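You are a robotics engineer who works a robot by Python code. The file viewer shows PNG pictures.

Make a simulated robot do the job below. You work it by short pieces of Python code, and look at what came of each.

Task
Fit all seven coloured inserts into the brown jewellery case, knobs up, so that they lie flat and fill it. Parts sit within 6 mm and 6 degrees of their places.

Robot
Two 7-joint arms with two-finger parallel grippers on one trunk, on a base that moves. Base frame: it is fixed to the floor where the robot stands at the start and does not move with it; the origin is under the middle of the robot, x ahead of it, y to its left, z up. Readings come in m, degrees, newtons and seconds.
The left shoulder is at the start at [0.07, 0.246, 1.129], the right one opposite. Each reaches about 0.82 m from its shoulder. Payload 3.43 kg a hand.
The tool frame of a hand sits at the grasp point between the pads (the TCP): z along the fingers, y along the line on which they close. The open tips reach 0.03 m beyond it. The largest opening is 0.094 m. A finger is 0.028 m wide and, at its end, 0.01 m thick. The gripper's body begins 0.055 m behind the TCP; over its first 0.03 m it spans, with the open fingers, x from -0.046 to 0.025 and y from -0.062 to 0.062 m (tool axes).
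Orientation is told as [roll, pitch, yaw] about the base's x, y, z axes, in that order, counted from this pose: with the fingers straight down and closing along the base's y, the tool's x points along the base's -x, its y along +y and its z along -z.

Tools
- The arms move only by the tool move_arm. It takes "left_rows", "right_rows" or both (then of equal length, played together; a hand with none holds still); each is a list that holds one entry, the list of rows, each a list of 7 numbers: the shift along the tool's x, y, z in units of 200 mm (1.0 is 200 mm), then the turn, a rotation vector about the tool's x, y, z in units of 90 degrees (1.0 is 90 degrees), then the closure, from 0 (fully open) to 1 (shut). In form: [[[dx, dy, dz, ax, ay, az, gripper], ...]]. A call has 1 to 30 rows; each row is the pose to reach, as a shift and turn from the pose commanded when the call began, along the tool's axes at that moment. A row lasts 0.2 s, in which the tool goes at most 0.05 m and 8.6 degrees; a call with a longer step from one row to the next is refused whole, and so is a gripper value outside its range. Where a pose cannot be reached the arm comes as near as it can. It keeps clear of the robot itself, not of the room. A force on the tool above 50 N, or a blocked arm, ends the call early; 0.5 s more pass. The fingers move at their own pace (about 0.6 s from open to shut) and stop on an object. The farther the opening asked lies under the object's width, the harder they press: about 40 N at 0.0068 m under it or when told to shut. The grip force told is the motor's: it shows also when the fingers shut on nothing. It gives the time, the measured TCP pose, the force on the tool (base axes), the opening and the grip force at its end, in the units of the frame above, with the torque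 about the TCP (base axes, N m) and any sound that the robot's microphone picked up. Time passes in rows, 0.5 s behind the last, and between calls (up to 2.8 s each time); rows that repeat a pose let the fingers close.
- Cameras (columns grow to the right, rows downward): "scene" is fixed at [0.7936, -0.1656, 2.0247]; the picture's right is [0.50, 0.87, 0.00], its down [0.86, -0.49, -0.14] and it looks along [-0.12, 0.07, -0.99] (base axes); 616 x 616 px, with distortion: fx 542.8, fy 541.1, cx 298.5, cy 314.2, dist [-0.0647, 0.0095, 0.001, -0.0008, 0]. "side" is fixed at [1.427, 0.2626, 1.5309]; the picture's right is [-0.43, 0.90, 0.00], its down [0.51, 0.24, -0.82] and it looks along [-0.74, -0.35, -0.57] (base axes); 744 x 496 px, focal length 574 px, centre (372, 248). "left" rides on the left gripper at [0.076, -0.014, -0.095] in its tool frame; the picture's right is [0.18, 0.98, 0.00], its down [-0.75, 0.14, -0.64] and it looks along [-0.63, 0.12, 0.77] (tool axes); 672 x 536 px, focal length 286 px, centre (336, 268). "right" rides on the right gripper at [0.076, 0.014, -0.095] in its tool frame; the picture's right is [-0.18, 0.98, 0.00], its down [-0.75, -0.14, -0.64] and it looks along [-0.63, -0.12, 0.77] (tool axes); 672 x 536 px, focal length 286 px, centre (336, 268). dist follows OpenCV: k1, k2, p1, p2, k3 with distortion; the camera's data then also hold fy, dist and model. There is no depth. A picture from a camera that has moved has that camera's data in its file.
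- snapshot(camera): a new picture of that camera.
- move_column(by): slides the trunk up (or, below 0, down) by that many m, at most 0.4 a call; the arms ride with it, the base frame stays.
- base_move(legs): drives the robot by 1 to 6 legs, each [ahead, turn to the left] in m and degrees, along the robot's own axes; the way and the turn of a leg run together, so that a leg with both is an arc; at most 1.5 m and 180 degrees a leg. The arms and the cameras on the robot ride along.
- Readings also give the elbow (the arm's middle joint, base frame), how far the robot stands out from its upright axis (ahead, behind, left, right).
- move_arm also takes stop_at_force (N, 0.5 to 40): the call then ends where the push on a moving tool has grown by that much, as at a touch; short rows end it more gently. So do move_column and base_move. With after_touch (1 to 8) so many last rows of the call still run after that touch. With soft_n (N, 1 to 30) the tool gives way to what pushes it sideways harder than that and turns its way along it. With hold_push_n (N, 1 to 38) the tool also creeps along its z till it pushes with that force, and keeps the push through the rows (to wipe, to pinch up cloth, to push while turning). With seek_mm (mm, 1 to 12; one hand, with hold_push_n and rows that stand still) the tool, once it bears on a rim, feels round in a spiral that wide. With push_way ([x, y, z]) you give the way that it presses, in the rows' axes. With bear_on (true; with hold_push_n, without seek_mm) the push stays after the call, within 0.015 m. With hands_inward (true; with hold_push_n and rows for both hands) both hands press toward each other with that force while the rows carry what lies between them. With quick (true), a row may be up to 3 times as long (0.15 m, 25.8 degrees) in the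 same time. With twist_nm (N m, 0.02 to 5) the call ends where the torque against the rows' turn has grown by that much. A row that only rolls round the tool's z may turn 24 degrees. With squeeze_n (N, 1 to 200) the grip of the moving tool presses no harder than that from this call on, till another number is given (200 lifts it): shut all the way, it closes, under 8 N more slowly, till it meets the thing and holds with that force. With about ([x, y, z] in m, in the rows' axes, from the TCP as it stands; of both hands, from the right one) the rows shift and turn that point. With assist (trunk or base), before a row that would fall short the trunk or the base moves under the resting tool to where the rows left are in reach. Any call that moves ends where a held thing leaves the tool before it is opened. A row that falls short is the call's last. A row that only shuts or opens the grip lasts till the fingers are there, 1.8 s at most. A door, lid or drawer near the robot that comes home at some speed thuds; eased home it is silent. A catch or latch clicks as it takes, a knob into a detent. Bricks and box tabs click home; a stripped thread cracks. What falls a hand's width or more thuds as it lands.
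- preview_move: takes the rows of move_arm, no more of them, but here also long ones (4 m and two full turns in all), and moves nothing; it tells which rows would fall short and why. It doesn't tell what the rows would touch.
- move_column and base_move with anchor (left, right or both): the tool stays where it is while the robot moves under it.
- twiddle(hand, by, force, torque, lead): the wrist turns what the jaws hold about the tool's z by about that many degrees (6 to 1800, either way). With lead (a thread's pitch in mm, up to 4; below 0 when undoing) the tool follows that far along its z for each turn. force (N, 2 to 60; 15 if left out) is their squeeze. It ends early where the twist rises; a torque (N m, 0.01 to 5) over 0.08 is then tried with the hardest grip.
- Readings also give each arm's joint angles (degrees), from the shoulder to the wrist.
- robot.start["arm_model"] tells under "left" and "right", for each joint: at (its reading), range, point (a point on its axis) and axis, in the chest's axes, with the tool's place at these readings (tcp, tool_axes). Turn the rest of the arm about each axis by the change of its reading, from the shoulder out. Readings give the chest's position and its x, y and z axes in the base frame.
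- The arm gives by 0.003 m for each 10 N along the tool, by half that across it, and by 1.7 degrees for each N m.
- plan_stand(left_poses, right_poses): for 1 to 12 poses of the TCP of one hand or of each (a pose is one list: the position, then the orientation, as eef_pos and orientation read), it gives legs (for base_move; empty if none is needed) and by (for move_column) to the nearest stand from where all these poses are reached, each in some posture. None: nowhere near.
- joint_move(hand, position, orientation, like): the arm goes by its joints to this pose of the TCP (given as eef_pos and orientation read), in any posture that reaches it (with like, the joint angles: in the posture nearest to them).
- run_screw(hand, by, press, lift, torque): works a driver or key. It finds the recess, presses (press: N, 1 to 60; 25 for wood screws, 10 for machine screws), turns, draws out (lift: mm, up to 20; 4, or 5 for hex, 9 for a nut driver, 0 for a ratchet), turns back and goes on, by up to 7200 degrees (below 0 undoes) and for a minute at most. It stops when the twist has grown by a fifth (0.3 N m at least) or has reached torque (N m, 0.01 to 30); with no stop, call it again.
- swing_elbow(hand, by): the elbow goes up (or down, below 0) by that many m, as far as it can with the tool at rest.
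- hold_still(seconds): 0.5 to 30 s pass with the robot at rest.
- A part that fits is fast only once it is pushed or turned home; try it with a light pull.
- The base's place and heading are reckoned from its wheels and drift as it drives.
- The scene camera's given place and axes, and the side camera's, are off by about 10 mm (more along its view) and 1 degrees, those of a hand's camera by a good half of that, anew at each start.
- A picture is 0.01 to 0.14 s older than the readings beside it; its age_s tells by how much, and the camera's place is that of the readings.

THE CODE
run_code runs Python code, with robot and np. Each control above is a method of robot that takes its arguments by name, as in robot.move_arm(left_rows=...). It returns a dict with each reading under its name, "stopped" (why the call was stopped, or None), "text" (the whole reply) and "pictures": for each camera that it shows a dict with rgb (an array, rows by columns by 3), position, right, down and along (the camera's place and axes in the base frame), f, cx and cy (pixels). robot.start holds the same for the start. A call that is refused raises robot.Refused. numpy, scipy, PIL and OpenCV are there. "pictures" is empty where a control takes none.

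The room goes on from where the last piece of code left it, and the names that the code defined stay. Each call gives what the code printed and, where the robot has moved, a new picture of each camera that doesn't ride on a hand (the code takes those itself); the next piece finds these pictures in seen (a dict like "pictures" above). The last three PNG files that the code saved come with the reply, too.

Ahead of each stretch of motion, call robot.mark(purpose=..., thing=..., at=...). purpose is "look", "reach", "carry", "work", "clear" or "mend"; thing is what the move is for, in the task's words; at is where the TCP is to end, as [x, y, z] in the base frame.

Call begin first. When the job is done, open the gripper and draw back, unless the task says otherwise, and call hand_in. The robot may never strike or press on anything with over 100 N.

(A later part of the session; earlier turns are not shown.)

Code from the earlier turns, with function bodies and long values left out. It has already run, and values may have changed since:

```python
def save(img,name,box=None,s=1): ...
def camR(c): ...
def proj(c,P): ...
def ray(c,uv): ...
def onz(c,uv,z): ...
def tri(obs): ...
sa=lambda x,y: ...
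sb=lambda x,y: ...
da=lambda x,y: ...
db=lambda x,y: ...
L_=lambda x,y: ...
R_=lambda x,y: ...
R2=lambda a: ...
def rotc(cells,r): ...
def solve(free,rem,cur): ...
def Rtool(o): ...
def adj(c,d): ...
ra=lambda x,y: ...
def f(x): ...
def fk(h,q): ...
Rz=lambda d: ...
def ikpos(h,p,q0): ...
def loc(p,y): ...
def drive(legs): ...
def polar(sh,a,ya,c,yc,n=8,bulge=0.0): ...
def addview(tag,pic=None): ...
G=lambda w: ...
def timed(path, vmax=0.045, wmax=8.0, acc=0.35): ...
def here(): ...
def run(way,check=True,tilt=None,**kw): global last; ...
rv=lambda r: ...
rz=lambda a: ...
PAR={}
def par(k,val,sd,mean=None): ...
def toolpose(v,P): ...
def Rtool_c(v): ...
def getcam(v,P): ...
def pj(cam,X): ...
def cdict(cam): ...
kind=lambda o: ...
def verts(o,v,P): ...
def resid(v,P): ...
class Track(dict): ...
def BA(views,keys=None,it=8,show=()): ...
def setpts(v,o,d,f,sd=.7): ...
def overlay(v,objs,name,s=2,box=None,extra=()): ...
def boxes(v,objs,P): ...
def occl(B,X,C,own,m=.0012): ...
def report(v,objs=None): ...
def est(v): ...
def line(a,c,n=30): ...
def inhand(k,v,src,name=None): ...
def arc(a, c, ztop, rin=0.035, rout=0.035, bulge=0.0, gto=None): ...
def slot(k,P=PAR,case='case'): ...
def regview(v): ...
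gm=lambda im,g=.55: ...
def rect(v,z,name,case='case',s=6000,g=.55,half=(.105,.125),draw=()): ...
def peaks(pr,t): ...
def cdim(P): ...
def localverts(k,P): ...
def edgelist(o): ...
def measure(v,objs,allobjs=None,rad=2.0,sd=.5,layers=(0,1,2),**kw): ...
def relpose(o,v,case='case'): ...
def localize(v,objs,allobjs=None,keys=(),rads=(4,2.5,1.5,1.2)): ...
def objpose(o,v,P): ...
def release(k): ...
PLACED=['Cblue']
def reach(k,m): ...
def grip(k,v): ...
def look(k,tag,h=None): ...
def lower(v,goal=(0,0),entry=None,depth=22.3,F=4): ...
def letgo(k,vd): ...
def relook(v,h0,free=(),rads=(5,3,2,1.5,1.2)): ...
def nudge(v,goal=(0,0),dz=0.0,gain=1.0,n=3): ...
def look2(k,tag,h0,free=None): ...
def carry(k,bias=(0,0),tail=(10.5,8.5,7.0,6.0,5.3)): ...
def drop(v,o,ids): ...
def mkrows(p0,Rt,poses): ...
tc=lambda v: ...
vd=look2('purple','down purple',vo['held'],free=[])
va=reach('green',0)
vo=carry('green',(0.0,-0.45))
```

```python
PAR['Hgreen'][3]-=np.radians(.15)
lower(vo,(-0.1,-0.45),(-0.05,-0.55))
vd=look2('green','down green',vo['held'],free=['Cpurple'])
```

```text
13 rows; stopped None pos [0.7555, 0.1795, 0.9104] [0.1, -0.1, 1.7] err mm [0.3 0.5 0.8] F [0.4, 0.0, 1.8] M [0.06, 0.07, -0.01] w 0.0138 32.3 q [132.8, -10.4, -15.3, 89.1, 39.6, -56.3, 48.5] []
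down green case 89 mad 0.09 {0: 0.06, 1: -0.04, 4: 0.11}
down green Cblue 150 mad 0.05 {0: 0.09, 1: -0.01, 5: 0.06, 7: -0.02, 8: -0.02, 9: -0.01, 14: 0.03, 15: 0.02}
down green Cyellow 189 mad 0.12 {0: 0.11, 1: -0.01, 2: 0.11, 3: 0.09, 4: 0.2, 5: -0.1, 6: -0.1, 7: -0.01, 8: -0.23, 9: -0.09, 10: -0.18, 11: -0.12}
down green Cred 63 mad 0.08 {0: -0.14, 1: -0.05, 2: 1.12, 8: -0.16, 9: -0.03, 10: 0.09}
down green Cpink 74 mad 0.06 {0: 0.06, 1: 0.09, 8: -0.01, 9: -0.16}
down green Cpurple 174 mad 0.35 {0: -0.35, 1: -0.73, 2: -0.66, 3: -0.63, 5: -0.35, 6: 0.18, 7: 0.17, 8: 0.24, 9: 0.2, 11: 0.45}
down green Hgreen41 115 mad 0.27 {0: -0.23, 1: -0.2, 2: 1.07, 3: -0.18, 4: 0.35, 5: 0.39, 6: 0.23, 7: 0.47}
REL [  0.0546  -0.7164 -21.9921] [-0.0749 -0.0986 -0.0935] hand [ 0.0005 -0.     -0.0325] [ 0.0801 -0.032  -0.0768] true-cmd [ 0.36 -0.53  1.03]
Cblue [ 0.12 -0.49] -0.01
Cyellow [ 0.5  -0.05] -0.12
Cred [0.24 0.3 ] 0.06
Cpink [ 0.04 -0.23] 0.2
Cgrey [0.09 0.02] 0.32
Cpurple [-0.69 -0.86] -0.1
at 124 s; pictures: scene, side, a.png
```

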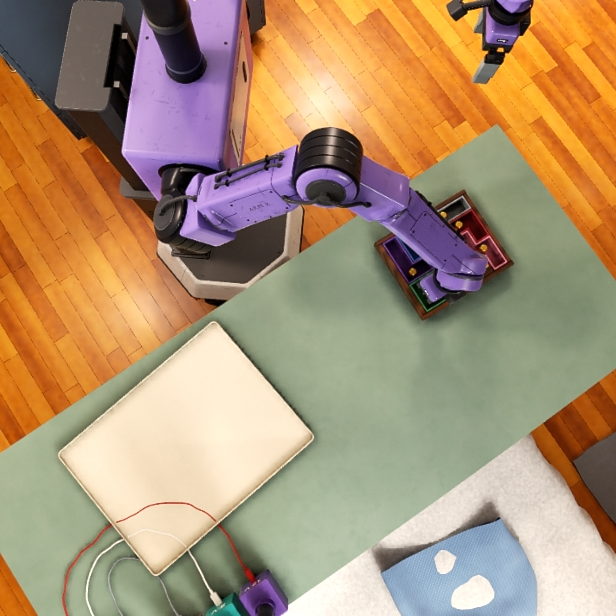

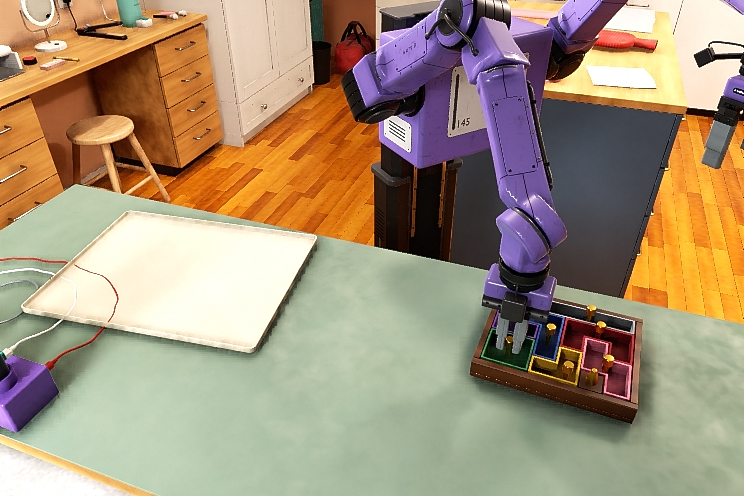

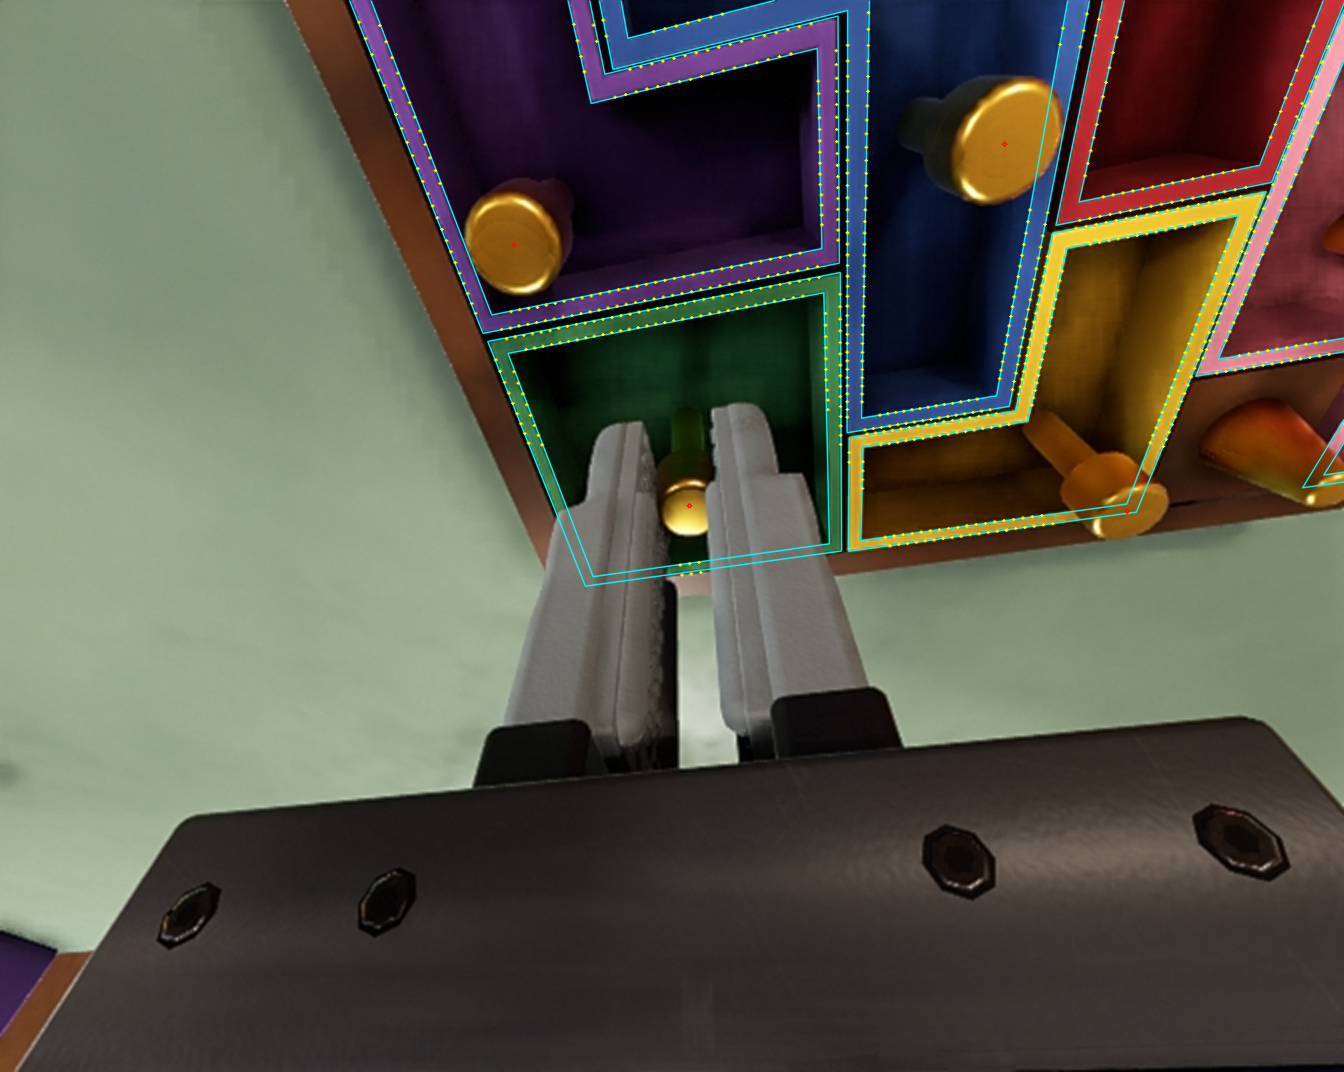

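```python
vr=letgo('green',vd)
a=here();b1=a+[0,0,.045,0,0];b2=a+[0,0,.14,0,0];e=np.array([0.79,0.05,1.10,20,0])
robot.mark(purpose='clear',thing='jewellery case',at=[0.79,0.05,1.10])
path=[a]+[(1-s)**2*b1+2*s*(1-s)*b2+s*s*e for s in np.linspace(0,1,50)]
run(timed(path,acc=.3))
vf=addview('final');regview(vf)
localize(vf,['case']+PLACED,rads=(3,2,1.2));localize(vf,['case']+PLACED,keys=PLACED,rads=(1.2,1.0))
for o in PLACED: print(o,(PAR[o][:2]*1e3).round(2),np.degrees(PAR[o][2]).round(2))
print(tc(vf));report(vf)
save(vf['rgb'],'a.png',None,2);vf['edges']={};overlay(vf,PLACED,'b.png',4,(380,20,672,300))
s=robot.snapshot(camera='side')['pictures']['side'];save(s['rgb'],'c.png',(450,265,670,435),6)
```

```text
2 rows; stopped None pos [0.7556, 0.1774, 0.9097] [0.1, 0.0, 1.7] err mm [ 0.4 -1.6  0.1] F [0.5, -0.2, -0.2] M [0.04, -0.05, 0.01] w 0.0283 0.0 q [132.6, -10.3, -15.2, 89.1, 39.6, -56.2, 48.4] []
rel green case 72 mad 0.08 {0: 0.08, 1: -0.04}
rel green Cblue 142 mad 0.07 {0: 0.08, 1: 0.01, 5: -0.02, 7: -0.08, 8: -0.01, 9: 0.01, 14: -0.04, 15: 0.05}
rel green Cyellow 165 mad 0.13 {0: 0.09, 1: -0.0, 2: 0.17, 3: 0.14, 4: 0.23, 6: -0.16, 7: -0.04, 8: -0.25, 9: -0.11, 10: -0.17}
rel green Cred 62 mad 0.10 {0: -0.15, 1: -0.05, 2: 0.25, 8: -0.19, 9: -0.03, 10: 0.12}
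rel green Cpink 71 mad 0.06 {0: 0.04, 1: 0.13, 8: -0.04, 9: -0.14}
rel green Cpurple 174 mad 0.36 {0: -0.38, 1: -0.7, 2: -0.58, 3: -0.57, 5: -0.35, 6: 0.18, 7: 0.09, 8: 0.04, 9: 0.19, 11: 0.45}
rel green Cgreen 126 mad 0.28 {0: -0.2, 1: -0.34, 2: 0.98, 3: -0.35, 4: 0.33, 5: 0.23, 6: 0.09, 7: 0.27}
Cblue [ 0.12 -0.49] -0.01
Cyellow [ 0.5  -0.05] -0.12
Cred [0.24 0.3 ] 0.06
Cpink [ 0.04 -0.23] 0.2
Cgrey [0.09 0.02] 0.32
Cpurple [-0.69 -0.86] -0.1
Cgreen [-0.04 -0.69] -0.04
9 rows; stopped None pos [0.79, 0.0495, 1.1005] [0.2, -0.1, 19.9] err mm [ 0.  -0.5  0.5] F [-1.0, 0.1, 0.1] M [0.02, -0.04, 0.01] w 0.0941 0.1 q [163.1, -1.6, -23.6, 99.2, 31.0, -77.8, 31.2] []
Cblue [-0.19 -0.19] -0.04
Cyellow [0.44 0.14] -0.12
Cred [-0.24  0.59] 0.23
Cpink [-0.11  0.21] 0.26
Cgrey [0.09 0.02] 0.32
Cpurple [-0.79 -0.87] -0.12
Cgreen [-0.07 -0.67] -0.11
[ 0.14 -0.24 -0.05]
final case 139 mad 0.12 {0: -0.12, 1: -0.0, 2: 0.04, 8: 0.16}
final Cblue 103 mad 0.11 {0: -0.09, 1: 0.04, 6: -0.17, 7: -0.04, 8: 0.08, 9: -0.16, 14: 0.2, 15: -0.07}
final Cyellow 97 mad 0.19 {0: 0.14, 1: -0.22, 3: 0.13, 4: 0.27, 5: 0.18, 6: -0.17, 7: 0.03, 8: -0.2, 9: -0.29, 10: -0.19, 11: -0.29}
final Cred 73 mad 0.15 {0: 0.12, 1: -0.05, 2: 0.1, 3: -0.01, 4: -0.34, 5: -0.21, 8: -0.11, 10: -0.23, 11: 0.34, 12: -0.08}
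final Cpink 108 mad 0.15 {0: 0.16, 1: 0.24, 2: 0.33, 3: 0.28, 4: 0.02, 6: 0.06, 7: 0.24, 8: -0.06, 9: -0.18, 11: -0.19, 12: -0.21, 13: -0.14, 14: -0.16, 15: 0.03}
final Cpurple 91 mad 0.08 {0: 0.01, 1: -0.1, 2: -0.48, 5: -0.01, 6: -0.05, 7: 0.08, 8: 0.28, 9: 0.17, 11: -0.01}
final Cgreen 105 mad 0.09 {1: -0.07, 2: -0.07, 3: -0.24, 4: -0.01, 5: -0.02, 6: 0.12, 7: 0.15}
at 127 s; pictures: scene, side, a.png, b.png, c.png
```

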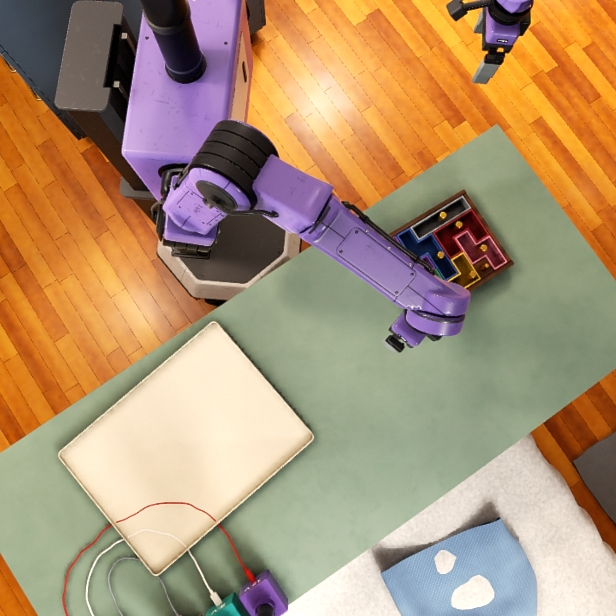

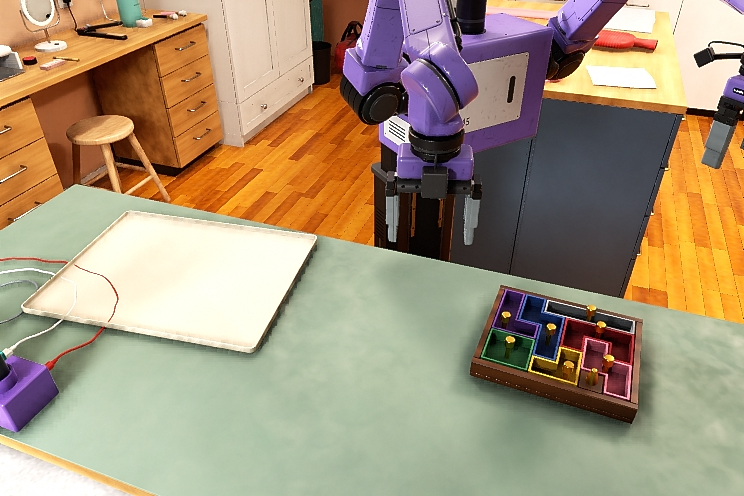

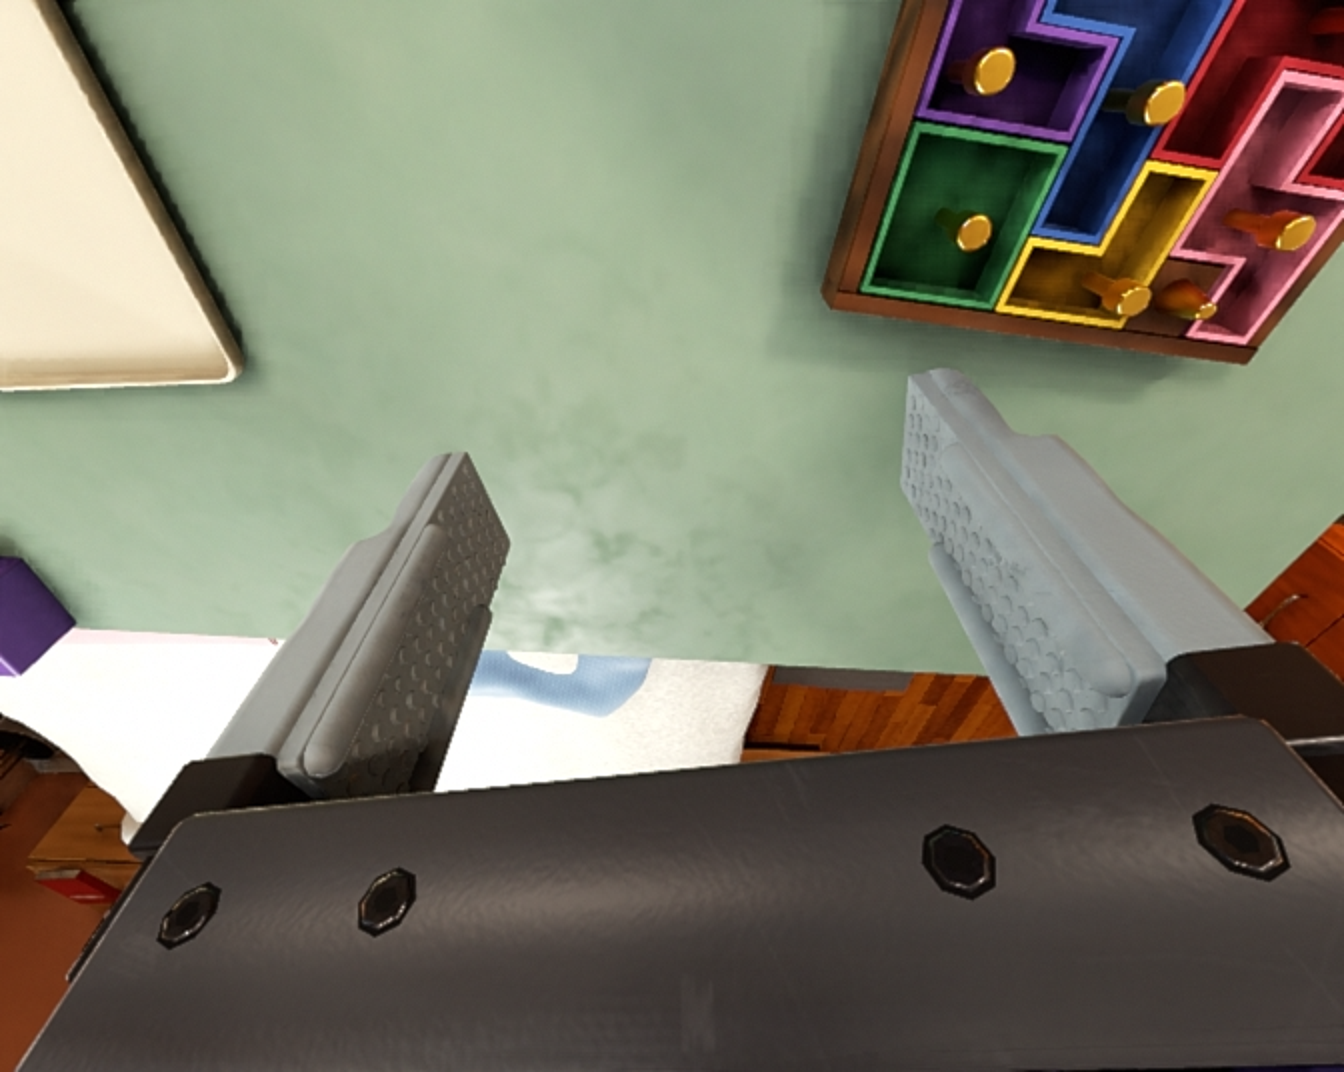

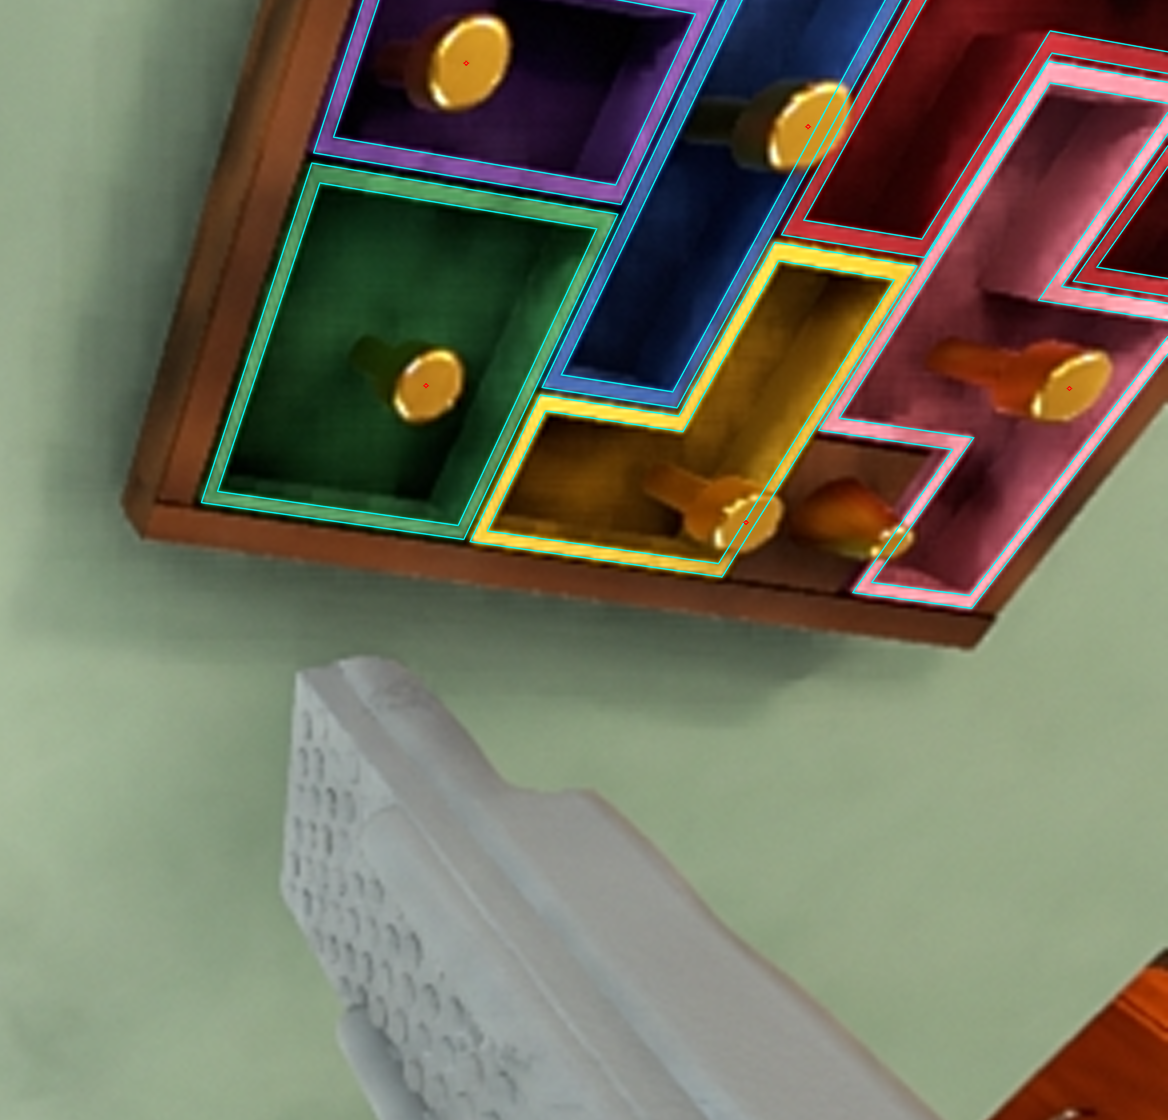

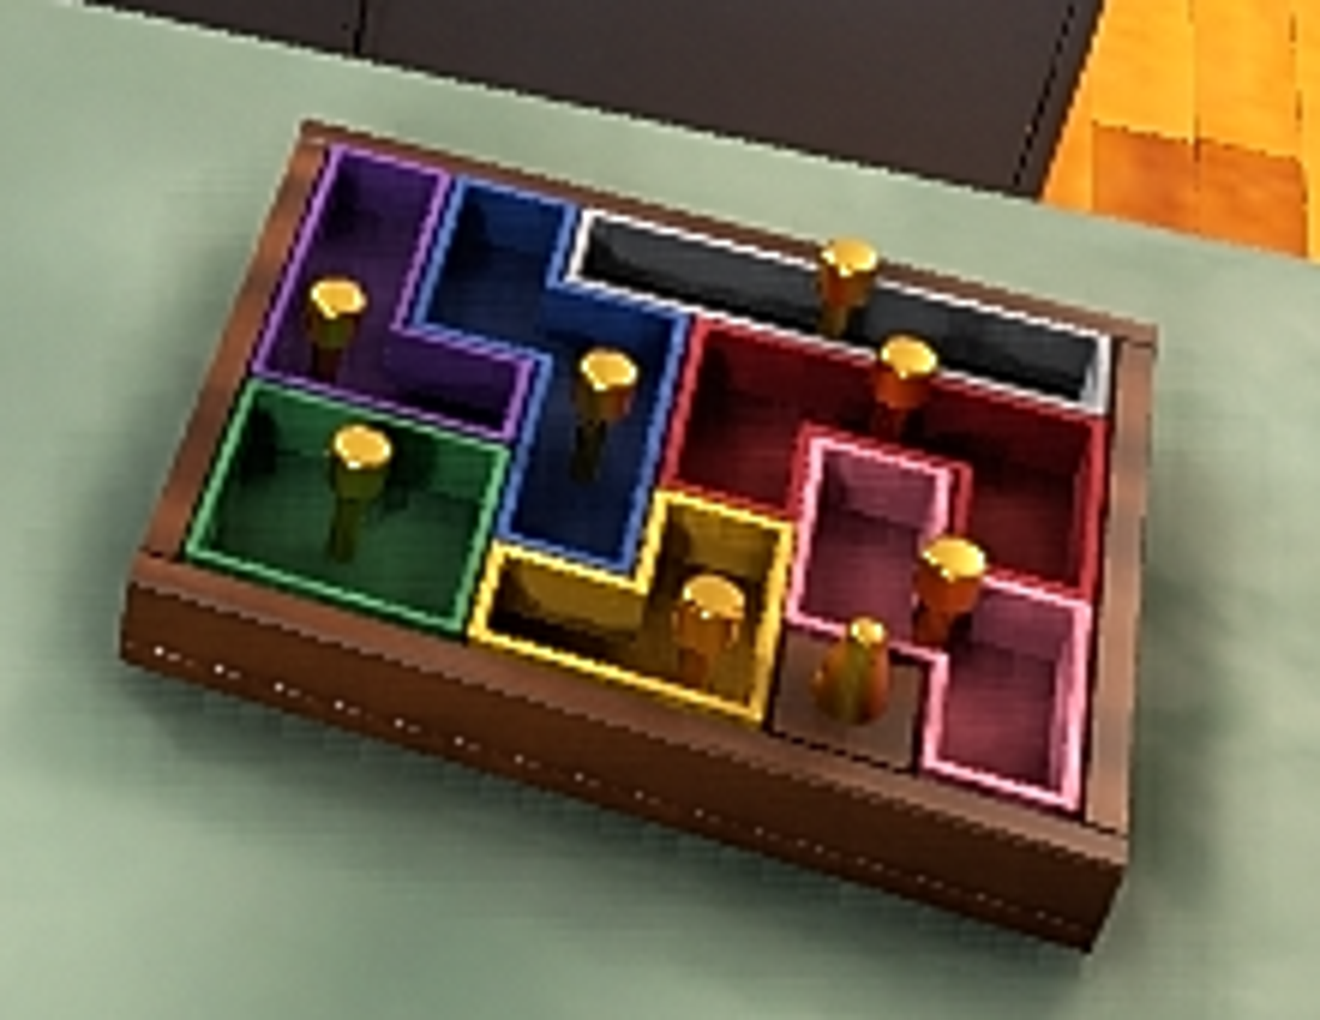

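Request:
hand_in()

```text
Handed in.
```

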